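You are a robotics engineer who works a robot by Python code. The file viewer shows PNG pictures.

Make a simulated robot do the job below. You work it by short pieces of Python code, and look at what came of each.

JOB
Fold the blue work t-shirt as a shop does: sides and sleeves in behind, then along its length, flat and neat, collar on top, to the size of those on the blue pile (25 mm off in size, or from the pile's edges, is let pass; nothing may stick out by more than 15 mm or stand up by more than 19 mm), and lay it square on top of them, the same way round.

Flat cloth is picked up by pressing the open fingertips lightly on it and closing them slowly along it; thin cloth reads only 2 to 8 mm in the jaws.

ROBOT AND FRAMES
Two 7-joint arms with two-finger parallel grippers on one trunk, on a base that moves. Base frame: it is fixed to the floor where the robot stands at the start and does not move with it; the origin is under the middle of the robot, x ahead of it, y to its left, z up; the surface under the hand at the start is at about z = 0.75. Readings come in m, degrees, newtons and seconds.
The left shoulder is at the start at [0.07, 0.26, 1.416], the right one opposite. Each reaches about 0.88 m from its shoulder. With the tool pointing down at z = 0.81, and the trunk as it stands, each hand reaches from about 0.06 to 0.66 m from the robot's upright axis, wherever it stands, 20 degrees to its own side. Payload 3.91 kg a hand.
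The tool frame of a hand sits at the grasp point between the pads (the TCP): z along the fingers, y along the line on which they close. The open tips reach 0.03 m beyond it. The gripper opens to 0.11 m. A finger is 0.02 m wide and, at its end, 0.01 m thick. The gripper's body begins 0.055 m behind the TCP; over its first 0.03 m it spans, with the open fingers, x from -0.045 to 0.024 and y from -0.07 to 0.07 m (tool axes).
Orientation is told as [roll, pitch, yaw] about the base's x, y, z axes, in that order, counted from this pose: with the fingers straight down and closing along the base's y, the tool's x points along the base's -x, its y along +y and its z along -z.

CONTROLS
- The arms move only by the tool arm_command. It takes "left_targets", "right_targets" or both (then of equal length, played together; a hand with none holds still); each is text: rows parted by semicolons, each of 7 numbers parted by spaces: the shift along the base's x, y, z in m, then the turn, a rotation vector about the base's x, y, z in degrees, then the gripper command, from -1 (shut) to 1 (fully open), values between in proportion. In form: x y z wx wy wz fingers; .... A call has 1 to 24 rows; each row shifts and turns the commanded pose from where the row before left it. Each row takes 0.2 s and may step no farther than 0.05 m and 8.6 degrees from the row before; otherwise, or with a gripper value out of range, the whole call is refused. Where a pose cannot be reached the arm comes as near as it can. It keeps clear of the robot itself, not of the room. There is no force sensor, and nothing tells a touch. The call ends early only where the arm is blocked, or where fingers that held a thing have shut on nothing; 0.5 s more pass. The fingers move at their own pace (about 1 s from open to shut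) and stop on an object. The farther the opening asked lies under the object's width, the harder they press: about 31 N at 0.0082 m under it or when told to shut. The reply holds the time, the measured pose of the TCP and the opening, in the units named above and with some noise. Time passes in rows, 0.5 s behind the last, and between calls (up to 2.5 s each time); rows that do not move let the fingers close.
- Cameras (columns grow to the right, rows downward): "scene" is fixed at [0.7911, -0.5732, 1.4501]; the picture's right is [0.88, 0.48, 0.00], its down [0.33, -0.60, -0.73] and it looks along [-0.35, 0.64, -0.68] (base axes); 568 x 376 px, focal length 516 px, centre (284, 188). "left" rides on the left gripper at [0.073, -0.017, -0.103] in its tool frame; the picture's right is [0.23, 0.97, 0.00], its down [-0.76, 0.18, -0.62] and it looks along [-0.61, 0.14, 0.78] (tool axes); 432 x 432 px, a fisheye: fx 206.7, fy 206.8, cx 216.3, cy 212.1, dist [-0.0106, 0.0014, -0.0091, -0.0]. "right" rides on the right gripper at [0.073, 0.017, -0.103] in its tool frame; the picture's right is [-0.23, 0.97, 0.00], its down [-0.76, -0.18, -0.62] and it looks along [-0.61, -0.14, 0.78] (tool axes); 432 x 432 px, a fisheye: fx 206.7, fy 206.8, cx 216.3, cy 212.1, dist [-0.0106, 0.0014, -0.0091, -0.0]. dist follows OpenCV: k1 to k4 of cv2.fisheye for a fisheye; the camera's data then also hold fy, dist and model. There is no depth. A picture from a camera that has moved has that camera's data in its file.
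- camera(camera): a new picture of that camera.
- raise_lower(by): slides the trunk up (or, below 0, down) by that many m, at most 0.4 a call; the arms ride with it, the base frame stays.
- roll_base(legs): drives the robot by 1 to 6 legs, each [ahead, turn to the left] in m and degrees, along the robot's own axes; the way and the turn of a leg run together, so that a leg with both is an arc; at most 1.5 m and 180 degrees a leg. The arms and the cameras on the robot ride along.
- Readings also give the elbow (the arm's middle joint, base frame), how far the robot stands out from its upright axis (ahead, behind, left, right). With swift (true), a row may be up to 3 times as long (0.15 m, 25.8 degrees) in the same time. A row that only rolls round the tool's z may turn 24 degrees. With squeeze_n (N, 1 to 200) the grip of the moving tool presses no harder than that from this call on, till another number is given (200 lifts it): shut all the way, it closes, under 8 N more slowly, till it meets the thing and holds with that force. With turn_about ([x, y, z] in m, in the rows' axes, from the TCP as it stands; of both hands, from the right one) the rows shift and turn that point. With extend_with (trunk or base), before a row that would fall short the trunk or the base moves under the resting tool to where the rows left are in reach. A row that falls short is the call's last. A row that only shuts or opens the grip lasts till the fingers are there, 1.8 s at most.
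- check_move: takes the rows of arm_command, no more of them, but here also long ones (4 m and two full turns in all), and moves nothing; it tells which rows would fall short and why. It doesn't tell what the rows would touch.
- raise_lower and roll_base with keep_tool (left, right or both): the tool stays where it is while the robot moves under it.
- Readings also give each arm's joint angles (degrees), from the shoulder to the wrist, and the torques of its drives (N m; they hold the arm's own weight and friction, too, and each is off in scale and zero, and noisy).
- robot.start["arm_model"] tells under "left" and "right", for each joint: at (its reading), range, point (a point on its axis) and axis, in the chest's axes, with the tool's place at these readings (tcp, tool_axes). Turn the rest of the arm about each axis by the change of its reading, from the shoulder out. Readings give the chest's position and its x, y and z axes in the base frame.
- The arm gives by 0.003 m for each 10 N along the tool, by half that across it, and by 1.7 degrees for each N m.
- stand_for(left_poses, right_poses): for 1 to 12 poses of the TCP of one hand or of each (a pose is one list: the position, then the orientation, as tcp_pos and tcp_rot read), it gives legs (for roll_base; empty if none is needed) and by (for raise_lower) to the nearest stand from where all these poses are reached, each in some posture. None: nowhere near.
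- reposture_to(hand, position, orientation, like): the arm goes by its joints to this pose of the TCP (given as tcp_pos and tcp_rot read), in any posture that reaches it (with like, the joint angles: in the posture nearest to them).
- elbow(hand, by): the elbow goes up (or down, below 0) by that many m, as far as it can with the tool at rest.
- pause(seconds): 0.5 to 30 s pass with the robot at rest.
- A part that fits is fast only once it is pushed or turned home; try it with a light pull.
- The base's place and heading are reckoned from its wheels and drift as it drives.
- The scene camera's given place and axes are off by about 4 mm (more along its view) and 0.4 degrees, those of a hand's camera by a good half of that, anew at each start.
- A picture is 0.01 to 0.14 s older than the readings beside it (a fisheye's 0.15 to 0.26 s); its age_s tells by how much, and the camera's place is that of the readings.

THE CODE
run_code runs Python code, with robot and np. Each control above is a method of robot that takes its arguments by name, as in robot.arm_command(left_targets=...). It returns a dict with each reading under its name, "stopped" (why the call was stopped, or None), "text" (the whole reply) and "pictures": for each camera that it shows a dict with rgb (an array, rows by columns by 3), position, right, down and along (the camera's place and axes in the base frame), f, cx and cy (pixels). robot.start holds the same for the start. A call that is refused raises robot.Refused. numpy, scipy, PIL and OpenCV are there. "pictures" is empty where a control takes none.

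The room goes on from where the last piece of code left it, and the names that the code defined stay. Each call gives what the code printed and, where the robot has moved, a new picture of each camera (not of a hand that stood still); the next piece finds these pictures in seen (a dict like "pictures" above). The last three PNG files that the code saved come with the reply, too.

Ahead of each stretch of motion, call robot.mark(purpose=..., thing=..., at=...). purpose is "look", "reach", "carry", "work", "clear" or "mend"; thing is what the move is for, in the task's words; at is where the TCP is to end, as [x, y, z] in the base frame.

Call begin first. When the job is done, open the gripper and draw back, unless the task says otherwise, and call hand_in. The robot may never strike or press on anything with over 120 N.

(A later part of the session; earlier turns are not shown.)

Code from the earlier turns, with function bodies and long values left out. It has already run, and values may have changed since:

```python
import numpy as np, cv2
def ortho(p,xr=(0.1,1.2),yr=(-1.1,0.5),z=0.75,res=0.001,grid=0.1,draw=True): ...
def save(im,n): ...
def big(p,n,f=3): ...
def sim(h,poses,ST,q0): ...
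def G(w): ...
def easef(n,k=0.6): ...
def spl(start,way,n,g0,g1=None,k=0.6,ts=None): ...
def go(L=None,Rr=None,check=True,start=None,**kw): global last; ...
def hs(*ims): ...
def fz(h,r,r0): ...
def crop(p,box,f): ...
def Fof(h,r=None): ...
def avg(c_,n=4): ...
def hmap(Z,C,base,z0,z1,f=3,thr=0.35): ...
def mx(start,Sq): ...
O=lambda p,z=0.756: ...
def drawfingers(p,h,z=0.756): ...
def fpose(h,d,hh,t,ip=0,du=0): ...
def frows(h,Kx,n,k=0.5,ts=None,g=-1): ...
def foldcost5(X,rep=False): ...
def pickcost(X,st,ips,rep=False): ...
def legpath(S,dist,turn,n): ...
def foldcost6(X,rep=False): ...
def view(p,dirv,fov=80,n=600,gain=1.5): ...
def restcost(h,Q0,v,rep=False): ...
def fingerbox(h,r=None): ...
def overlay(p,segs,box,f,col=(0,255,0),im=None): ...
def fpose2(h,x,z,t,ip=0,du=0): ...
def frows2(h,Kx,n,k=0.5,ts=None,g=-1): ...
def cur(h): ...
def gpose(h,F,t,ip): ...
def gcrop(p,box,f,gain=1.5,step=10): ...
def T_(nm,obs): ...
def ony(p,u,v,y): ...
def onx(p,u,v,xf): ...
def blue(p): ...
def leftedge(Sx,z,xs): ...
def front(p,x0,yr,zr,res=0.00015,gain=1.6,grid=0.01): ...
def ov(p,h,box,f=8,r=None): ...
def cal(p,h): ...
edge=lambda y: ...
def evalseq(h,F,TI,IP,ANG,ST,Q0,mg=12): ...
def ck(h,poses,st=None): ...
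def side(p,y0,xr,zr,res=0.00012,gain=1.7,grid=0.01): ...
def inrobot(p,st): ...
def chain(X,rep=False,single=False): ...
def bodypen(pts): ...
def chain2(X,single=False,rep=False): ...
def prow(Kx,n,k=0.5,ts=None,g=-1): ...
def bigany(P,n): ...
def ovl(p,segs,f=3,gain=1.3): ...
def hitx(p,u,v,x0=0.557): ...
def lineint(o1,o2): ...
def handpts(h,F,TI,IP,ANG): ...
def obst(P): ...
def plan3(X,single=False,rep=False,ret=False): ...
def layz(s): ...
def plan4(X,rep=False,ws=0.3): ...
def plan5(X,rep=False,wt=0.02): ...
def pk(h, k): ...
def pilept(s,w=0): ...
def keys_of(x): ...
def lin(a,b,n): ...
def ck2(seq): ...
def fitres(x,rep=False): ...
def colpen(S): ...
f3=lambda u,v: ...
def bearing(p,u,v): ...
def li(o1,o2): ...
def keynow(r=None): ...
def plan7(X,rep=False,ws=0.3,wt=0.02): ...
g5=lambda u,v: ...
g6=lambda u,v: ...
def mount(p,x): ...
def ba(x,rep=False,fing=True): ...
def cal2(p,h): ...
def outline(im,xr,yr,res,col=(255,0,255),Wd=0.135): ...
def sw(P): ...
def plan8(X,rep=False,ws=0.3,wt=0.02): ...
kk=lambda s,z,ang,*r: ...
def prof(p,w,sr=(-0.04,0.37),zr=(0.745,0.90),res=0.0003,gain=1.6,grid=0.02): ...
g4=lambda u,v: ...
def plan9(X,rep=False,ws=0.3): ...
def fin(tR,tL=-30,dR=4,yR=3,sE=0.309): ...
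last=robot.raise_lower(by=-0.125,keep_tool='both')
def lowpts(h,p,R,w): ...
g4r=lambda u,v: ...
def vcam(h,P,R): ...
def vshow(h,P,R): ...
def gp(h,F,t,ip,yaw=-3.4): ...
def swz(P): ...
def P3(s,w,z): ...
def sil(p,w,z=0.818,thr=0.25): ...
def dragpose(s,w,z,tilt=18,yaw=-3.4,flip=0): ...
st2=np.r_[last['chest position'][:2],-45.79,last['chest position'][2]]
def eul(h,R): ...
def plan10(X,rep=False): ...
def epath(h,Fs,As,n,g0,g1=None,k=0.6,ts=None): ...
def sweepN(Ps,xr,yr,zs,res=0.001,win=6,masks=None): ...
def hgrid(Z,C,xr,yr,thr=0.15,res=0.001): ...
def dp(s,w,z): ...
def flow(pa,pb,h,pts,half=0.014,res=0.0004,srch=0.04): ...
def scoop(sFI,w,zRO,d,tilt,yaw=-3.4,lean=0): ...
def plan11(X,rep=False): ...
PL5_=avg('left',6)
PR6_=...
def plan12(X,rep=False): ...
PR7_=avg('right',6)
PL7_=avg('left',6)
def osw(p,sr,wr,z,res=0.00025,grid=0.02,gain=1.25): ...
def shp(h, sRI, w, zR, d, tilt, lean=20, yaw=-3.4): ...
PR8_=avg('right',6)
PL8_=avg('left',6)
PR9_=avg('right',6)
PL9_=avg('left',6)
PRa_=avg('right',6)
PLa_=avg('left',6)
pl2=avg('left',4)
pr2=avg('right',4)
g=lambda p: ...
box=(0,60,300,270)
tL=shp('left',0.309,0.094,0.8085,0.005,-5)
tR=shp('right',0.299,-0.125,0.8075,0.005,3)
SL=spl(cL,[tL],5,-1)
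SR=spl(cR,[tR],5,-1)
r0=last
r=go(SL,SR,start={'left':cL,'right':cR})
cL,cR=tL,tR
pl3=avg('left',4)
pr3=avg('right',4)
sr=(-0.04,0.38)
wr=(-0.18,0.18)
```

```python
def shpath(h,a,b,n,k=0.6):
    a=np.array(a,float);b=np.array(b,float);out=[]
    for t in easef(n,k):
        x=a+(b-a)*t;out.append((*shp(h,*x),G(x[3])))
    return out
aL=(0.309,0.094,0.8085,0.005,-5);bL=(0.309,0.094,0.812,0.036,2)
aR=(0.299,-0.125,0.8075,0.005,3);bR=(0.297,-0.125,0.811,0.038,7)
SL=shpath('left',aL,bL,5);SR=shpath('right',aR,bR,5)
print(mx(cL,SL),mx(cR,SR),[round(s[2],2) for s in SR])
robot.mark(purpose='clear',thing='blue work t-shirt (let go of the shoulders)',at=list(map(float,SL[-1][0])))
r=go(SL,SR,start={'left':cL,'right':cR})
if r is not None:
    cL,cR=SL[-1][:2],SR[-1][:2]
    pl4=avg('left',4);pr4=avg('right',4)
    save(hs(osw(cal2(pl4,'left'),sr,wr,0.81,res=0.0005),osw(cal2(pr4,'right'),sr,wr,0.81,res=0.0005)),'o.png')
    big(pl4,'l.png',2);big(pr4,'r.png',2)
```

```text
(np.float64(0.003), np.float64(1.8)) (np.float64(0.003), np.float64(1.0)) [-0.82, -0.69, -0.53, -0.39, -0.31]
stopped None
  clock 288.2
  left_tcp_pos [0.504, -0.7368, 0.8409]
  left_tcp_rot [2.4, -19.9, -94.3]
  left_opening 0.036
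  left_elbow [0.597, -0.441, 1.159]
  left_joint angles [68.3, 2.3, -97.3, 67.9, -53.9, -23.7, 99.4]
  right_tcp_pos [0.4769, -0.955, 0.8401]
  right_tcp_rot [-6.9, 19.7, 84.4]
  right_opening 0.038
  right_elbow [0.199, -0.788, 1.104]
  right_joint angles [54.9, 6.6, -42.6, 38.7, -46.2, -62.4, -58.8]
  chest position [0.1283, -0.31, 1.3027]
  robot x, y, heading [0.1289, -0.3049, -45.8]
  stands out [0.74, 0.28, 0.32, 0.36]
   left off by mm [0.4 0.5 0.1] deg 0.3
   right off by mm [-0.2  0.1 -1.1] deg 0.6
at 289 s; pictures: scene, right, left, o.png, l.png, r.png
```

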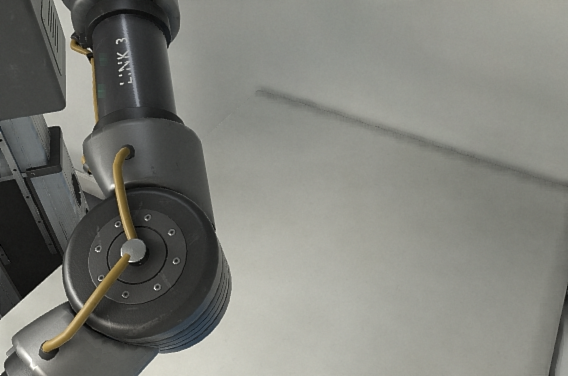

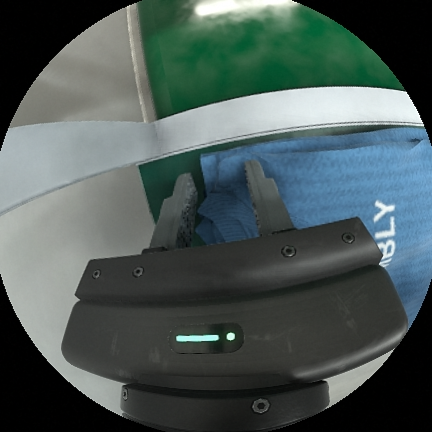

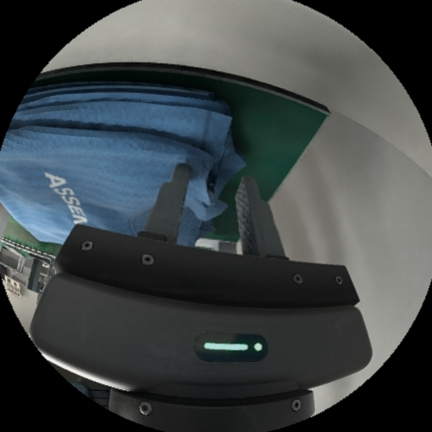

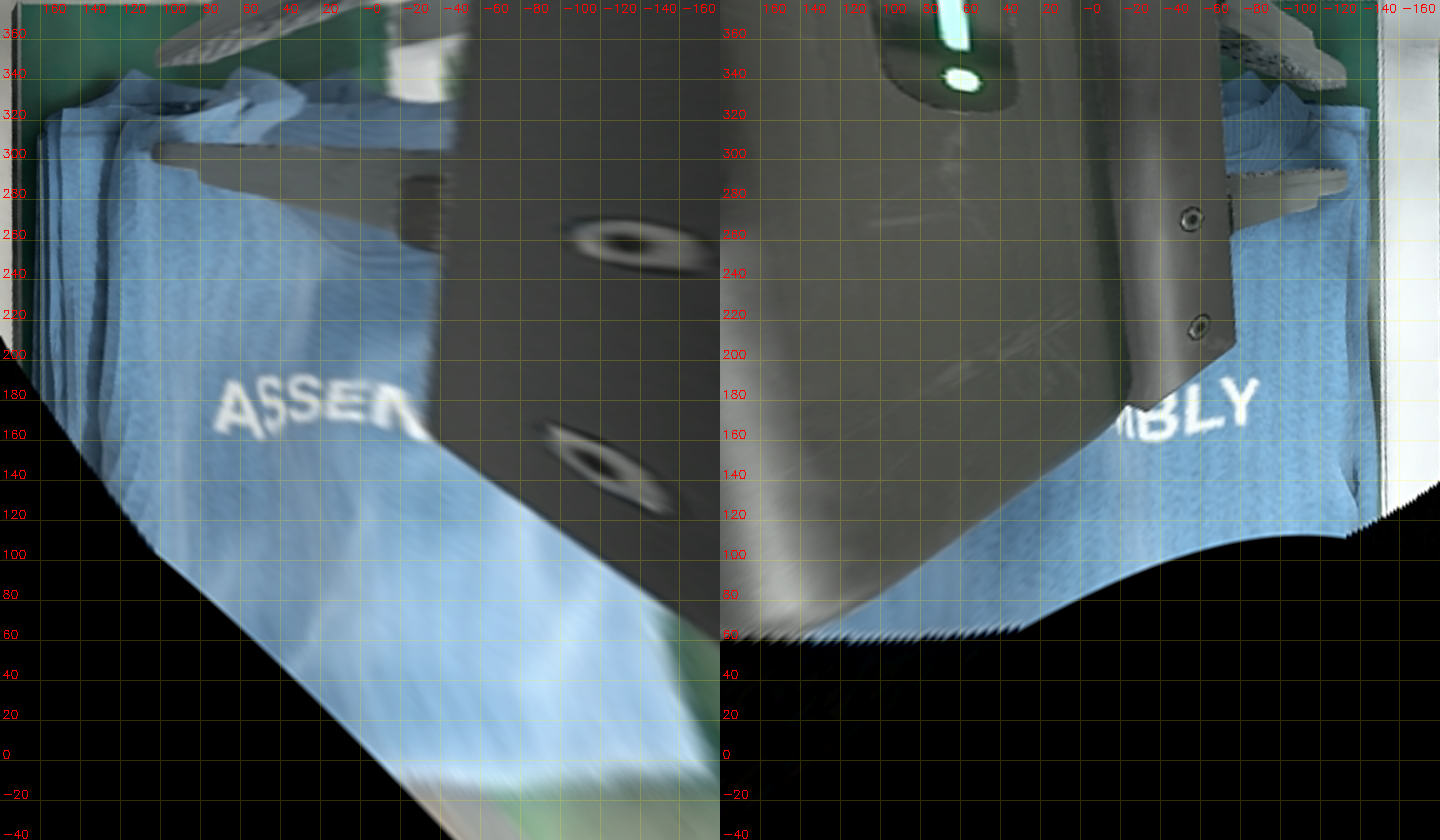

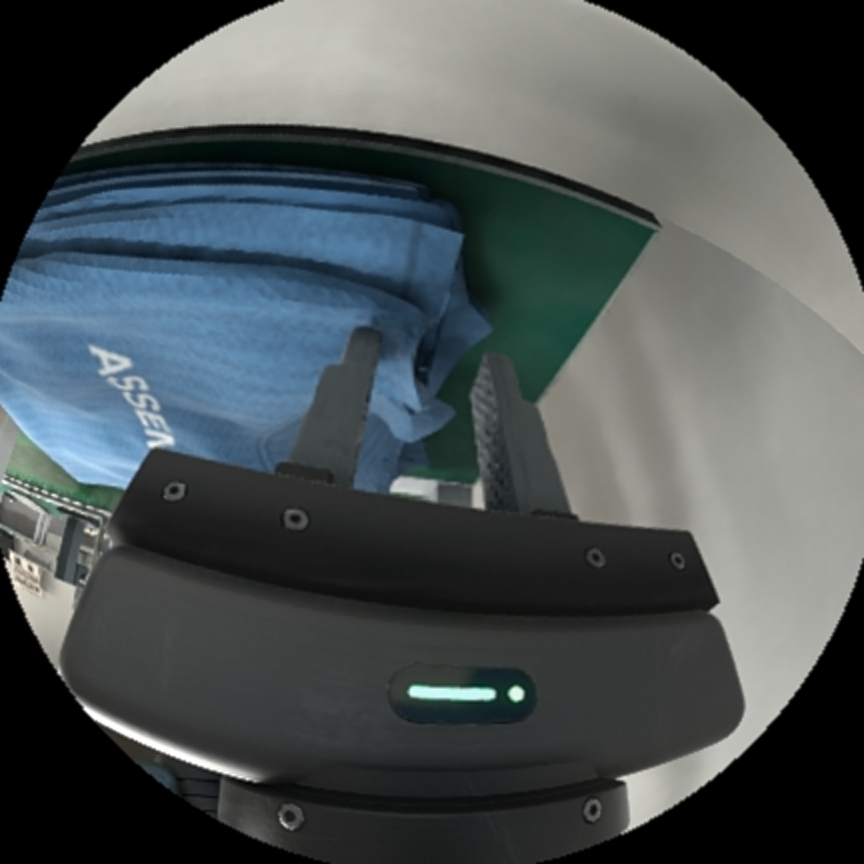

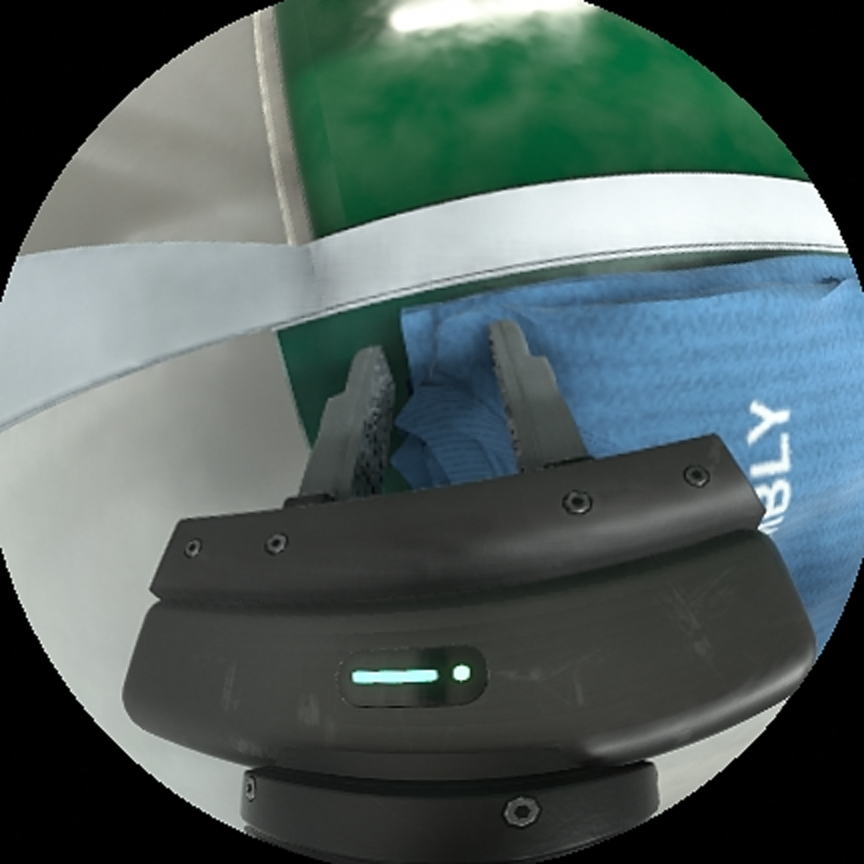

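```python
FL,FR=swz(Fof('left')),swz(Fof('right'));print(FL,FR)
SL=epath('left',[P3(*FL),P3(FL[0]+0.001,FL[1]+0.002,0.845),P3(0.30,0.108,0.895)],[(2,20,-3.4),(0,20,-3.4),(-15,15,-3.4)],9,G(0.036),1,ts=[0,1,2.4])
SR=epath('right',[P3(*FR),P3(FR[0],FR[1]+0.002,0.845),P3(0.27,-0.115,0.895)],[(7,20,-3.4),(8,20,-3.4),(14,22,-3.4)],9,G(0.038),1,ts=[0,1,2.4])
o=sim('right',[s[:2] for s in SR],st2,np.array(last['right_joint angles']))
o=sim('left',[s[:2] for s in SL[::2]],st2,np.array(last['left_joint angles']))
a,b=vshow('left',*SL[-1][:2]);c,d=vshow('right',*SR[-1][:2]);print(swz(b),swz(d));save(hs(a,c),'o.png')
print(mx(cL,SL),mx(cR,SR))
```

```text
[0.3275    0.0945    0.8127161] [ 0.3155     -0.1249      0.81206045]
r [ 0.48 -0.95  0.85] -45 [ 55   7 -42  40 -47 -63 -58] err 0 margin 30 el [ 0.2  -0.79  1.1 ] rel [ 0.39 -0.29 -0.2 ]
r [ 0.48 -0.95  0.85] -45 [ 55   7 -41  42 -49 -64 -57] err 0 margin 30 el [ 0.19 -0.79  1.1 ] rel [ 0.39 -0.29 -0.2 ]
r [ 0.48 -0.95  0.86] -45 [ 54   8 -39  44 -51 -66 -55] err 0 margin 31 el [ 0.19 -0.79  1.1 ] rel [ 0.39 -0.29 -0.2 ]
r [ 0.48 -0.95  0.87] -45 [ 54   8 -38  47 -54 -68 -53] err 0 margin 30 el [ 0.19 -0.8   1.1 ] rel [ 0.39 -0.3  -0.2 ]
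r [ 0.47 -0.95  0.89] -45 [ 53   9 -35  51 -58 -70 -50] err 0 margin 26 el [ 0.18 -0.8   1.1 ] rel [ 0.39 -0.3  -0.2 ]
r [ 0.46 -0.95  0.9 ] -45 [ 51  10 -31  57 -64 -73 -47] err 0 margin 20 el [ 0.17 -0.8   1.09] rel [ 0.38 -0.31 -0.21]
r [ 0.45 -0.95  0.91] -45 [ 49  11 -27  62 -70 -76 -42] err 0 margin 14 el [ 0.16 -0.8   1.08] rel [ 0.37 -0.32 -0.22]
r [ 0.44 -0.94  0.92] -45 [ 47  11 -23  67 -76 -78 -39] err 0 margin 8 el [ 0.15 -0.79  1.07] rel [ 0.36 -0.32 -0.23]
r [ 0.43 -0.94  0.92] -45 [ 46  11 -20  70 -80 -80 -36] err 0 margin 4 el [ 0.15 -0.79  1.06] rel [ 0.36 -0.32 -0.24]
l [ 0.5  -0.74  0.85] -45 [ 69   3 -97  68 -54 -23 100] err 0 margin 26 el [ 0.6  -0.44  1.16] rel [ 0.42  0.25 -0.14]
l [ 0.51 -0.74  0.86] -45 [ 70   4 -95  71 -57 -23 102] err 0 margin 27 el [ 0.61 -0.44  1.17] rel [ 0.43  0.25 -0.13]
l [ 0.5  -0.73  0.89] -45 [ 72   5 -93  73 -60 -20 104] err 0 margin 24 el [ 0.62 -0.44  1.18] rel [ 0.43  0.26 -0.12]
l [ 0.49 -0.73  0.91] -45 [ 73   5 -90  73 -64 -12 105] err 0 margin 20 el [ 0.62 -0.44  1.19] rel [ 0.43  0.26 -0.11]
l [ 0.49 -0.72  0.92] -45 [ 74   5 -87  71 -67  -6 106] err 0 margin 17 el [ 0.62 -0.44  1.2 ] rel [ 0.43  0.26 -0.11]
[0.3547 0.2515 1.003 ] [ 0.2413 -0.0818  1.096 ]
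(np.float64(0.013), np.float64(4.0)) (np.float64(0.017), np.float64(1.6))
at 289 s; pictures: o.png
```

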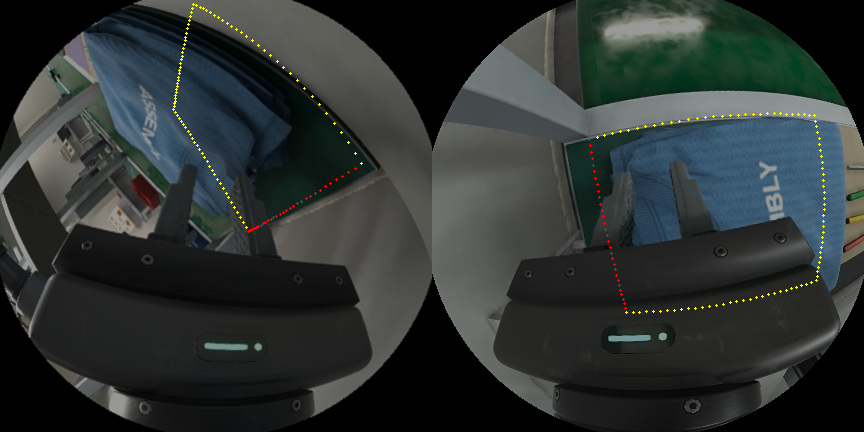

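```python
SR=epath('right',[P3(*FR),P3(FR[0]-0.001,FR[1]+0.002,0.845),P3(0.278,-0.116,0.888)],[(7,20,-3.4),(8,20,-3.4),(14,23,-3.4)],9,G(0.038),1,ts=[0,1,2.4])
o=sim('right',[s[:2] for s in SR[-2:]],st2,np.array(last['right_joint angles']))
# keep the opening small until the tips are clear of the cloth
gs=lambda g0:[g0+(1-g0)*x for x in (0,0,0.05,0.2,0.4,0.6,0.8,0.95,1)]
SL=[(p,R,g) for (p,R,_),g in zip(SL,gs(G(0.036)))];SR=[(p,R,g) for (p,R,_),g in zip(SR,gs(G(0.038)))]
for p,R,g in SR[3:]:
    P=lowpts('right',p,R,(g+1)*0.055);print(np.round([P[:,0].max(),P[:,1].min(),P[:,2].min()],3),end=' ')
robot.mark(purpose='clear',thing='blue work t-shirt',at=list(map(float,SL[-1][0])))
r=go(SL,SR,start={'left':cL,'right':cR})
if r is not None:
    cL,cR=SL[-1][:2],SR[-1][:2]
    pl5=avg('left',6);pr5=avg('right',6);L5=cal2(pl5,'left');R5=cal2(pr5,'right')
    print(swz(np.array(L5['position'])),swz(np.array(R5['position'])))
    save(hs(osw(L5,sr,wr,0.81,res=0.0004),osw(R5,sr,wr,0.81,res=0.0004)),'o.png')
    big(pl5,'l.png',2);big(pr5,'r.png',2)
```

```text
r [ 0.44 -0.94  0.91] -45 [ 47  12 -27  66 -71 -76 -41] err 0 margin 13 el [ 0.15 -0.8   1.07] rel [ 0.36 -0.33 -0.23]
r [ 0.44 -0.94  0.91] -45 [ 46  12 -25  69 -73 -78 -39] err 0 margin 11 el [ 0.14 -0.79  1.06] rel [ 0.36 -0.33 -0.24]
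[ 0.543 -0.975  0.837] [ 0.538 -0.974  0.847] [ 0.529 -0.972  0.855] [ 0.518 -0.97   0.861] [ 0.512 -0.968  0.865] [ 0.507 -0.967  0.868] stopped None
  clock 291.2
  left_tcp_pos [0.4866, -0.7246, 0.9234]
  left_tcp_rot [-15.6, -14.3, -89.7]
  left_opening 0.1096
  left_elbow [0.62, -0.436, 1.1951]
  left_joint angles [73.2, 5.3, -86.3, 70.6, -67.7, -5.8, 104.6]
  right_tcp_pos [0.4358, -0.9422, 0.9142]
  right_tcp_rot [-15.0, 22.1, 81.0]
  right_opening 0.1099
  right_elbow [0.142, -0.795, 1.065]
  right_joint angles [46.0, 12.4, -25.1, 69.3, -73.6, -77.4, -38.7]
  chest position [0.1283, -0.31, 1.3028]
  robot x, y, heading [0.1289, -0.3049, -45.8]
  stands out [0.73, 0.28, 0.33, 0.4]
   left off by mm [0.8 0.1 0.4] deg 0.4
   right off by mm [-0.9 -0.  -0.6] deg 0.3
[0.3143     0.2138     1.00461691] [ 0.2263     -0.1323      1.02954315]
at 291 s; pictures: scene, right, left, o.png, l.png, r.png
```

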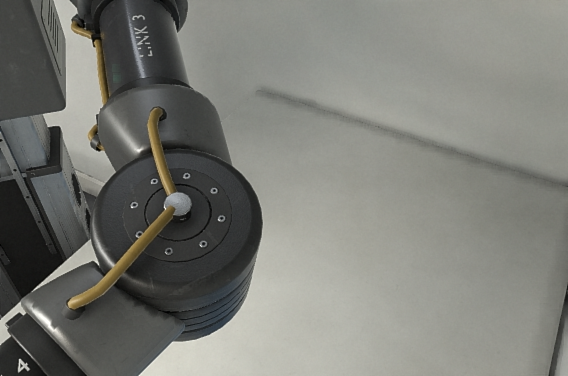

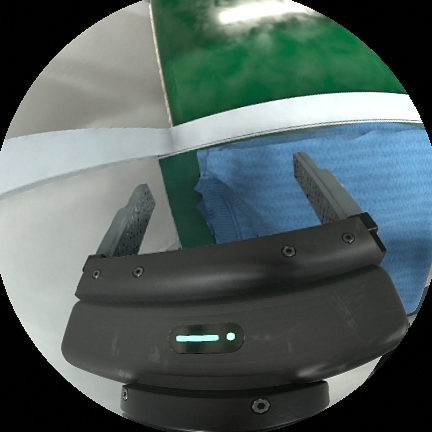

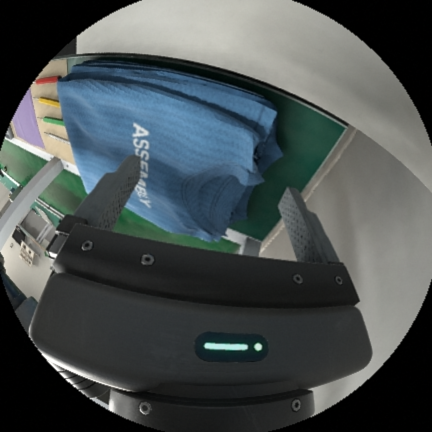

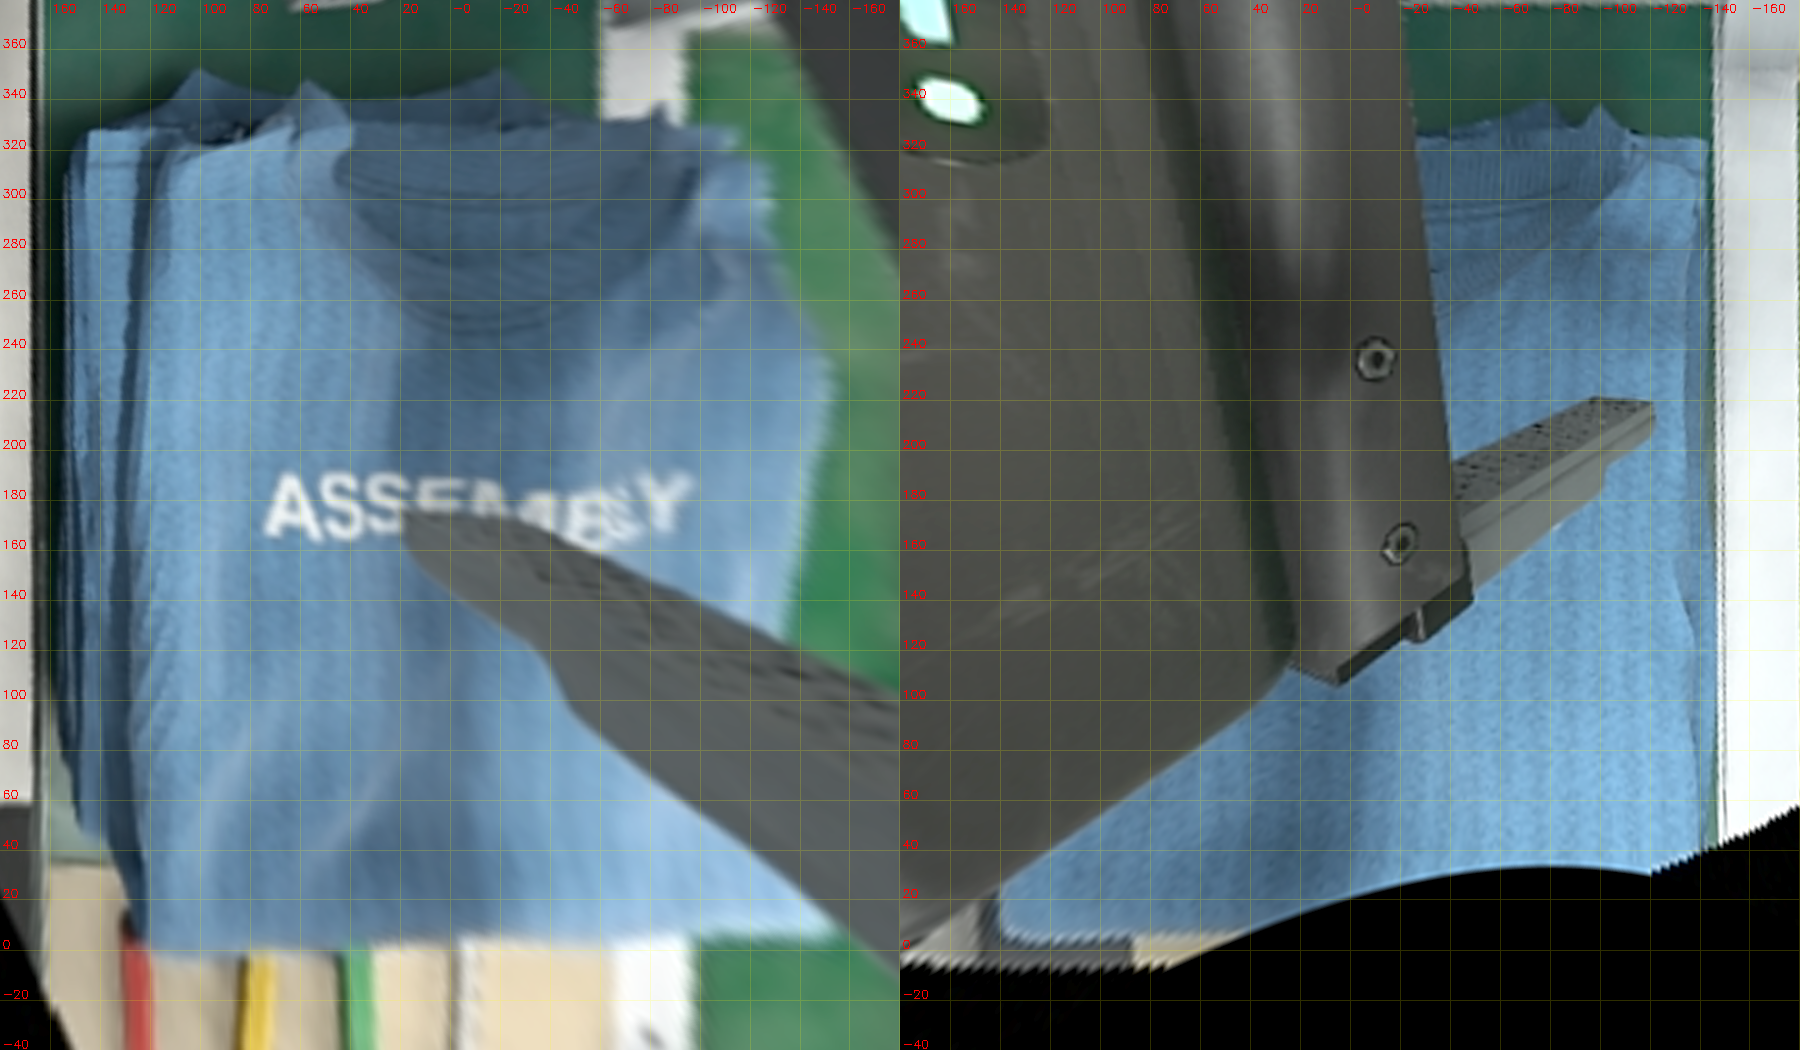

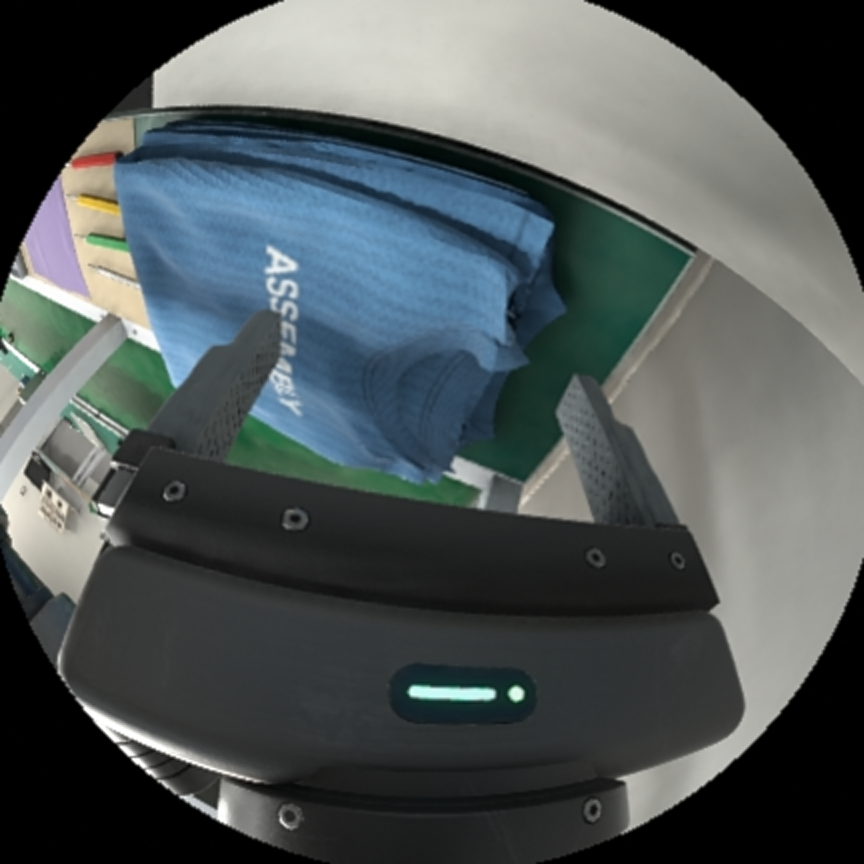

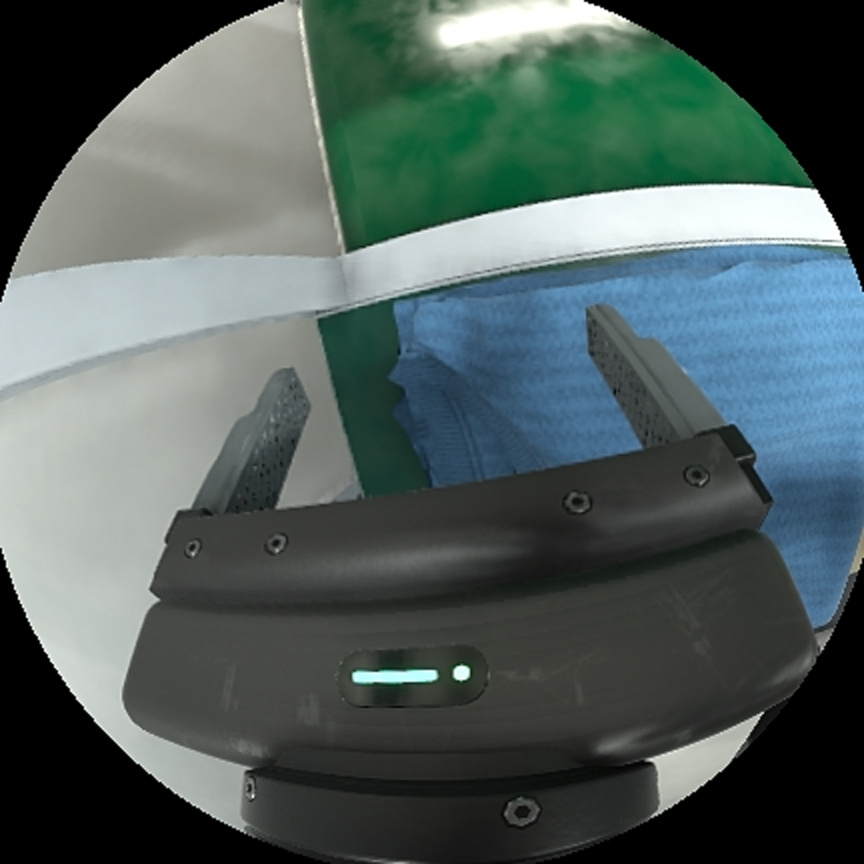

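```python
xr=(0.14,0.55);yr=(-1.0,-0.66)
L4=cal2(pl4,'left');R4=cal2(pr4,'right')
zs=np.arange(0.78,0.85,0.001)
Z,C=sweepN([L5,R5,L4,R4],xr,yr,zs)
hgrid(Z,C,xr,yr)
save(hmap(Z,C,ortho(L5,xr,yr,0.81,0.001,draw=False),0.79,0.835,f=2,thr=0.2),'h.png')
save(osw(L5,(0.2,0.37),(0.0,0.17),0.80,res=0.0002,gain=1.5),'l.png')
save(osw(R5,(0.0,0.37),(-0.17,0.0),0.81,res=0.0003,gain=1.2),'r.png')
```

```text
s\w  120  100   80   60   40   20   -0  -20  -40  -60  -80 -100 -120
  340  807  788  780  815  823  812  801  794  824  806  827  805  798
  320  801  823  814  816  810  810  803  793  819  827  816  815  801
  300  801  807  808  811  838  820  822  817  799  800  833  849  806
  280  799  809  809  780  794  780    .  794  798  831  813  793  824
  260  802  810  813  815  814  811  809  800  827  814  803  818  818
  240  806  811  813  814  813  809  811  813  821  833  834  815  819
  220  807  813  812  811  792  808  816  793  815  844  803  849  819
  200  815  815  811  810  809  807  809  791  819  820  800  814  816
  180  799  817  812  813  808  806  807  808  832  823  812  814  815
  160  799  817  813  814  810  806  845  818  803  801  813  815  814
  140  803  818  814  817  816  848  806  792  839  843  814  815  811
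  120  802  817  816  817  818  813  810  836  840  838  831  806  800
  100    .  803  815  840  786  845  809  809  843  814  832  828  794
   80  809  823  810  831  819  832  848  811  814  836  805  826  823
   60  808  811  833  819  815  813  844  848  815  844  842  828  792
   40  821  821  821  820  819  833  798  798  797  780  819  808  822
   20  821  789  796  814  813    .  782  824  793  795  780  818  818
at 291 s; pictures: h.png, l.png, r.png
```

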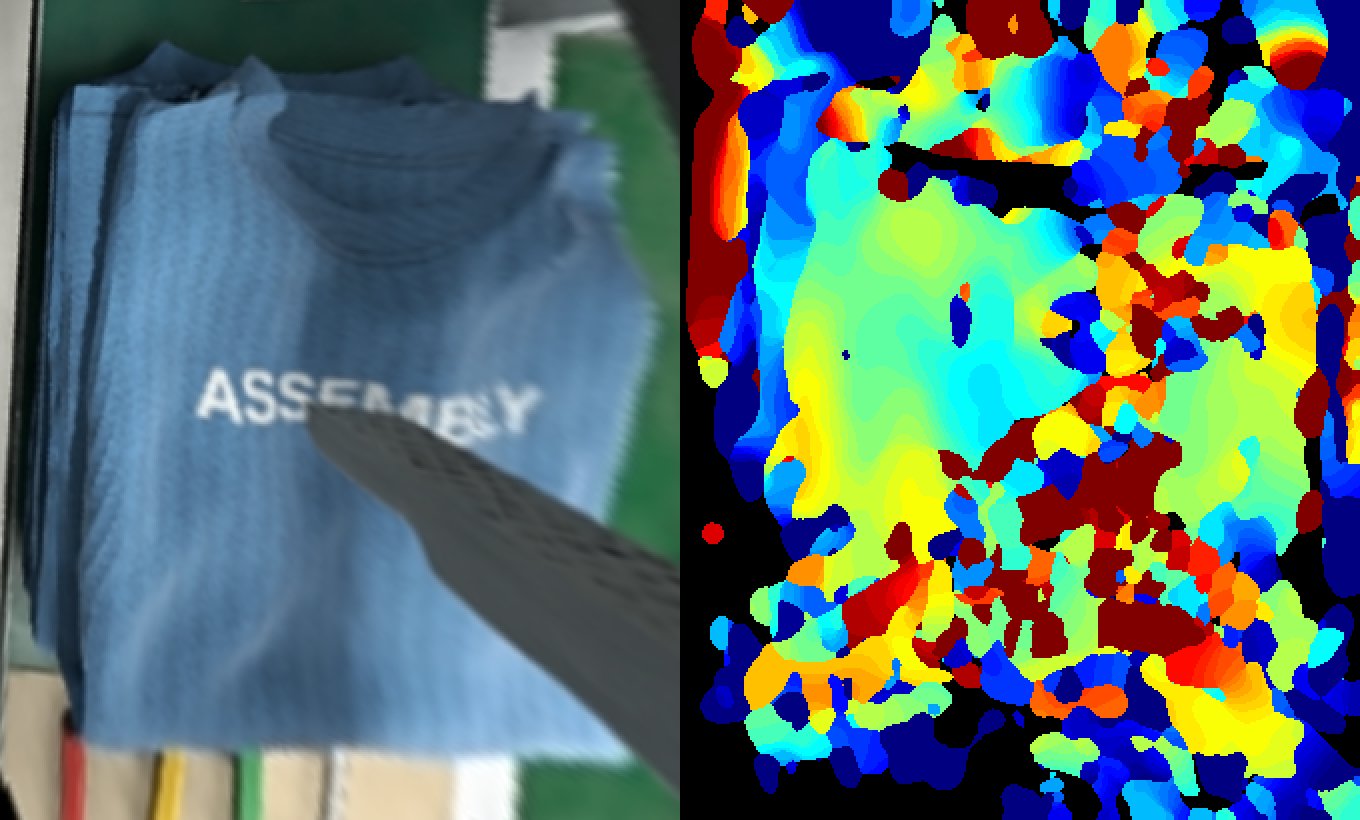

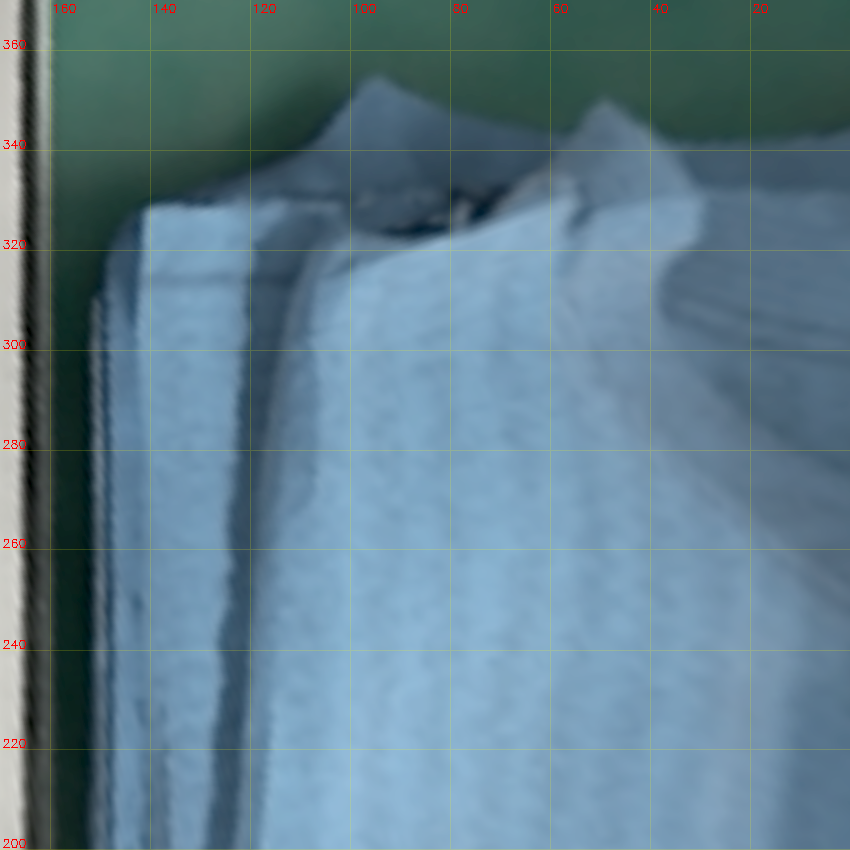

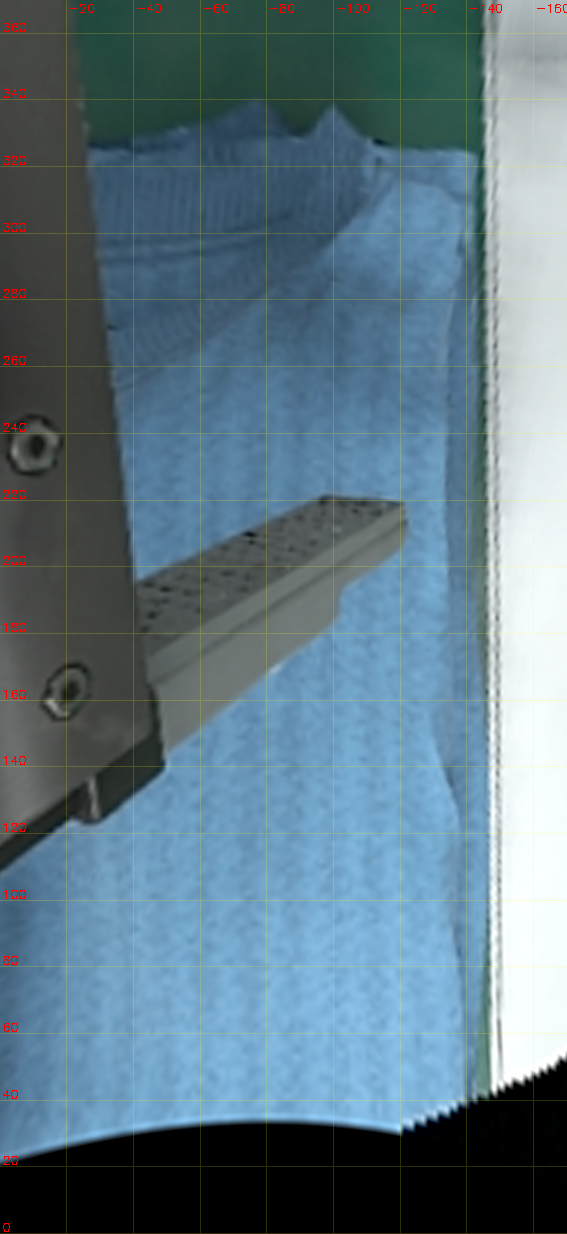

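```python
print(swz(np.array(L4['position'])),swz(np.array(L5['position'])))
ims=[osw(p,(0.0,0.36),(0.08,0.18),0.795,res=0.0003,gain=1.6,grid=0.01) for p in (L5,L4,cal2(pl2,'left'),cal2(PL7_,'left'))]
save(hs(*ims),'o.png')
```

```text
[0.308      0.2092     0.91114658] [0.3143     0.2138     1.00461691]
at 291 s; pictures: o.png
```

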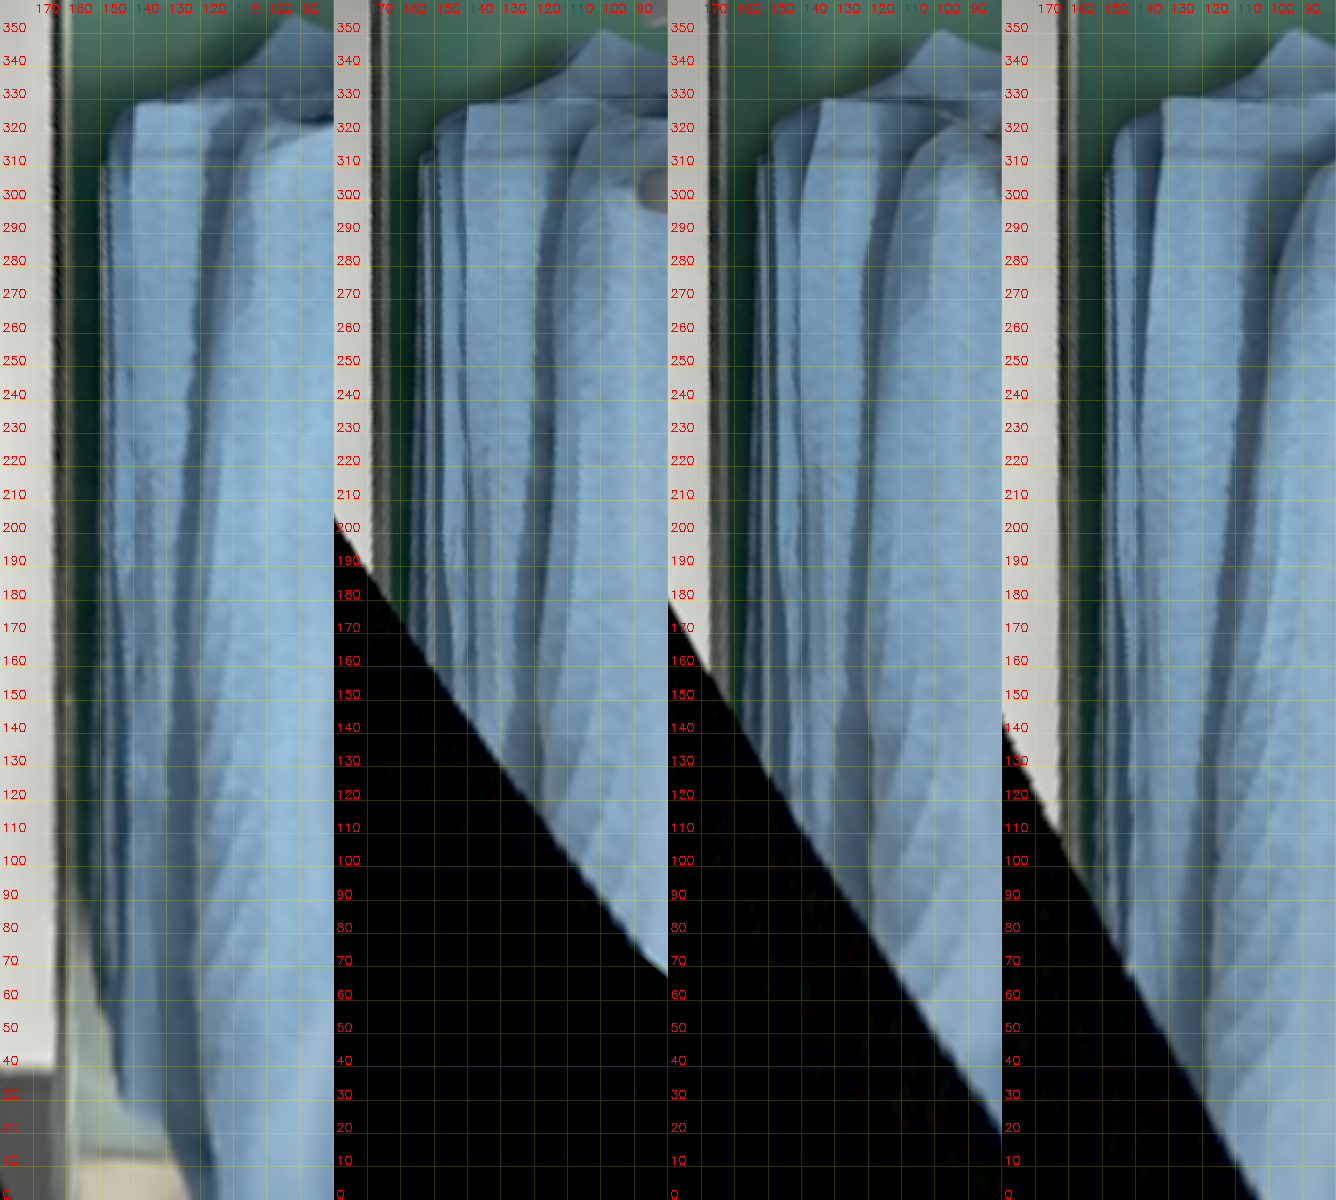

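```python
aP=(0.277,0.097,0.803,0.029,0)
pP=shp('left',*aP)
FP=P3(0.277+0.0145,0.097,0.803)
SL=epath('left',[P3(0.30,0.108,0.895),FP+[0,0.001,0.03],FP],[(-15,15,-3.4),(-2,19.5,-3.4),(0,20,-3.4)],10,1,G(0.029),ts=[0,1.4,2.4])
gg=[1+(G(0.029)-1)*x for x in (0.2,0.45,0.7,0.9,1,1,1,1,1,1)]
SL=[(p,R,g) for (p,R,_),g in zip(SL,gg)]
print(mx(cL,SL),np.linalg.norm(SL[-1][0]-pP[0]))
robot.mark(purpose='mend',thing='blue work t-shirt (left shoulder corner of the top half)',at=list(map(float,pP[0])))
r0=last
r=go(SL,None,start={'left':cL})
if r is not None:
    cL=SL[-1][:2];rP=r
    pl6=avg('left',4);L6=cal2(pl6,'left')
    save(osw(L6,(0.18,0.37),(0.0,0.17),0.80,res=0.00025,gain=1.5,grid=0.01),'o.png');big(pl6,'l.png',2)
    print(r['left_joint torques'])
```

```text
(np.float64(0.013), np.float64(3.1)) 1.1102230246251565e-16
stopped None
  clock 293.6
  left_tcp_pos [0.4693, -0.7319, 0.8321]
  left_tcp_rot [0.2, -19.9, -93.7]
  left_opening 0.0294
  left_elbow [0.587, -0.442, 1.146]
  left_joint angles [66.0, 1.1, -96.4, 69.7, -54.2, -25.5, 101.2]
  right_tcp_pos [0.436, -0.9419, 0.9144]
  right_tcp_rot [-15.0, 22.1, 81.0]
  right_opening 0.1099
  right_elbow [0.142, -0.795, 1.065]
  right_joint angles [46.1, 12.4, -25.1, 69.2, -73.5, -77.4, -38.8]
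  chest position [0.128, -0.3098, 1.3028]
  robot x, y, heading [0.1289, -0.3049, -45.8]
  stands out [0.73, 0.28, 0.32, 0.4]
   left off by mm [-0.   0.3  0.9] deg 0.3
[14.6, -1.3, 5.35, 2.34, 0.92, 0.11, -0.09]
at 294 s; pictures: scene, left, o.png, l.png
```

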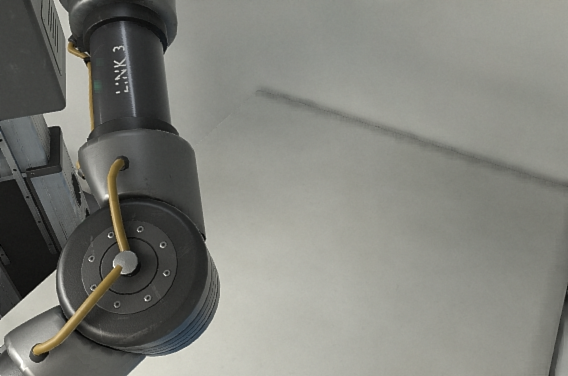

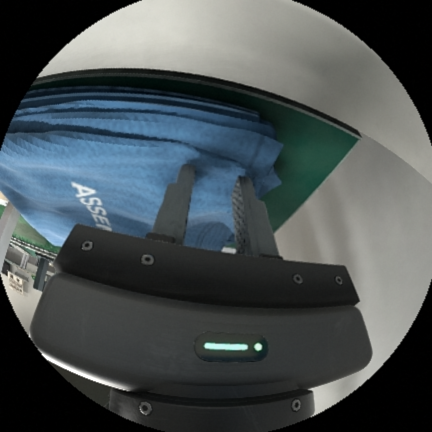

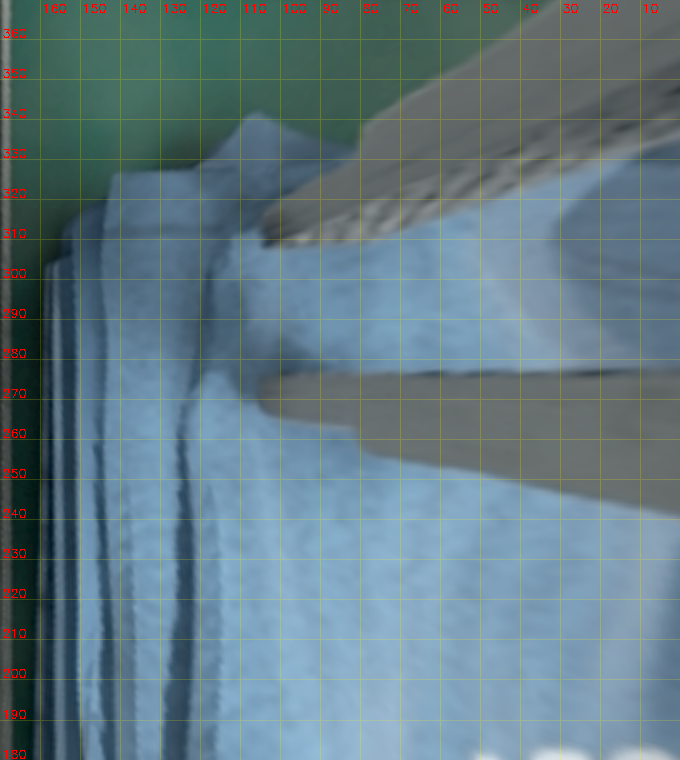

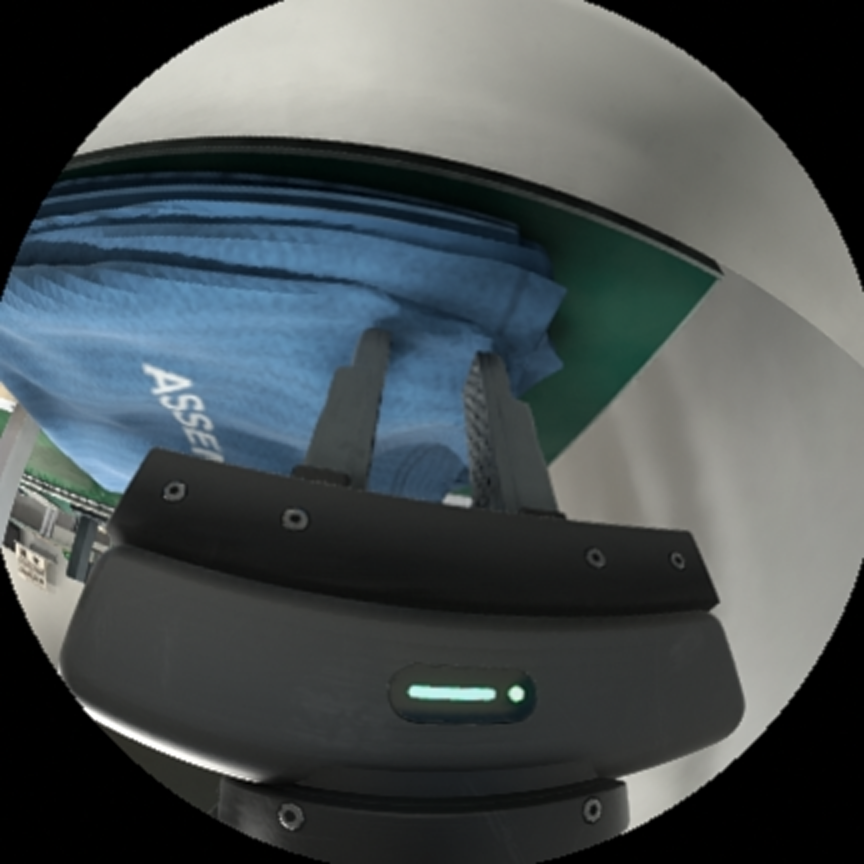

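```python
a0=(0.277,0.097,0.803,0.029,0);a1=(0.277,0.097,0.8008,0.029,-1);a2=(0.279,0.097,0.8008,0.005,-2)
SL=shpath('left',a0,a1,2)+shpath('left',a1,a2,7,k=0.3)
p2=shp('left',*a2);SL+=[(*p2,-1)]
a3=(0.282,0.0985,0.811,0.005,-2);p3=shp('left',*a3)
SL+=spl(p2,[p3],3,-1)
print(mx(cL,SL))
robot.mark(purpose='mend',thing='blue work t-shirt (pinch the left shoulder corner)',at=list(map(float,p3[0])))
r=go(SL,None,start={'left':cL})
if r is not None:
    cL=p3
    pl7=avg('left',4);L7_=cal2(pl7,'left');pr7=avg('right',4)
    save(hs(osw(L7_,(0.12,0.37),(0.0,0.17),0.80,res=0.00025,gain=1.5,grid=0.01),osw(cal2(pr7,'right'),(0.12,0.37),(-0.17,0.0),0.80,res=0.00025,gain=1.2,grid=0.01)),'o.png');big(pl7,'l.png',2)
    print(r['left_joint torques'],fz('left',rP,r))
```

```text
(np.float64(0.005), np.float64(0.5))
stopped None
  clock 297.1
  left_tcp_pos [0.4636, -0.7297, 0.8393]
  left_tcp_rot [-1.9, -19.7, -93.0]
  left_opening 0.0017
  left_elbow [0.59, -0.44, 1.147]
  left_joint angles [66.1, 1.7, -94.8, 71.2, -55.6, -24.7, 102.2]
  right_tcp_pos [0.4361, -0.9422, 0.9143]
  right_tcp_rot [-15.0, 22.0, 81.0]
  right_opening 0.1099
  right_elbow [0.142, -0.795, 1.065]
  right_joint angles [46.1, 12.4, -25.1, 69.2, -73.5, -77.4, -38.8]
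  chest position [0.1282, -0.3101, 1.3027]
  robot x, y, heading [0.1289, -0.3049, -45.8]
  stands out [0.73, 0.28, 0.32, 0.4]
   left off by mm [0.2 0.7 0.2] deg 0.4
[16.25, -1.77, 6.06, 2.66, 1.02, 0.2, -0.04] (3.1850496564164934, array([-1.7,  0.5, -0.7, -0.3, -0.1, -0.1, -0. ]))
at 298 s; pictures: scene, left, o.png, l.png
```

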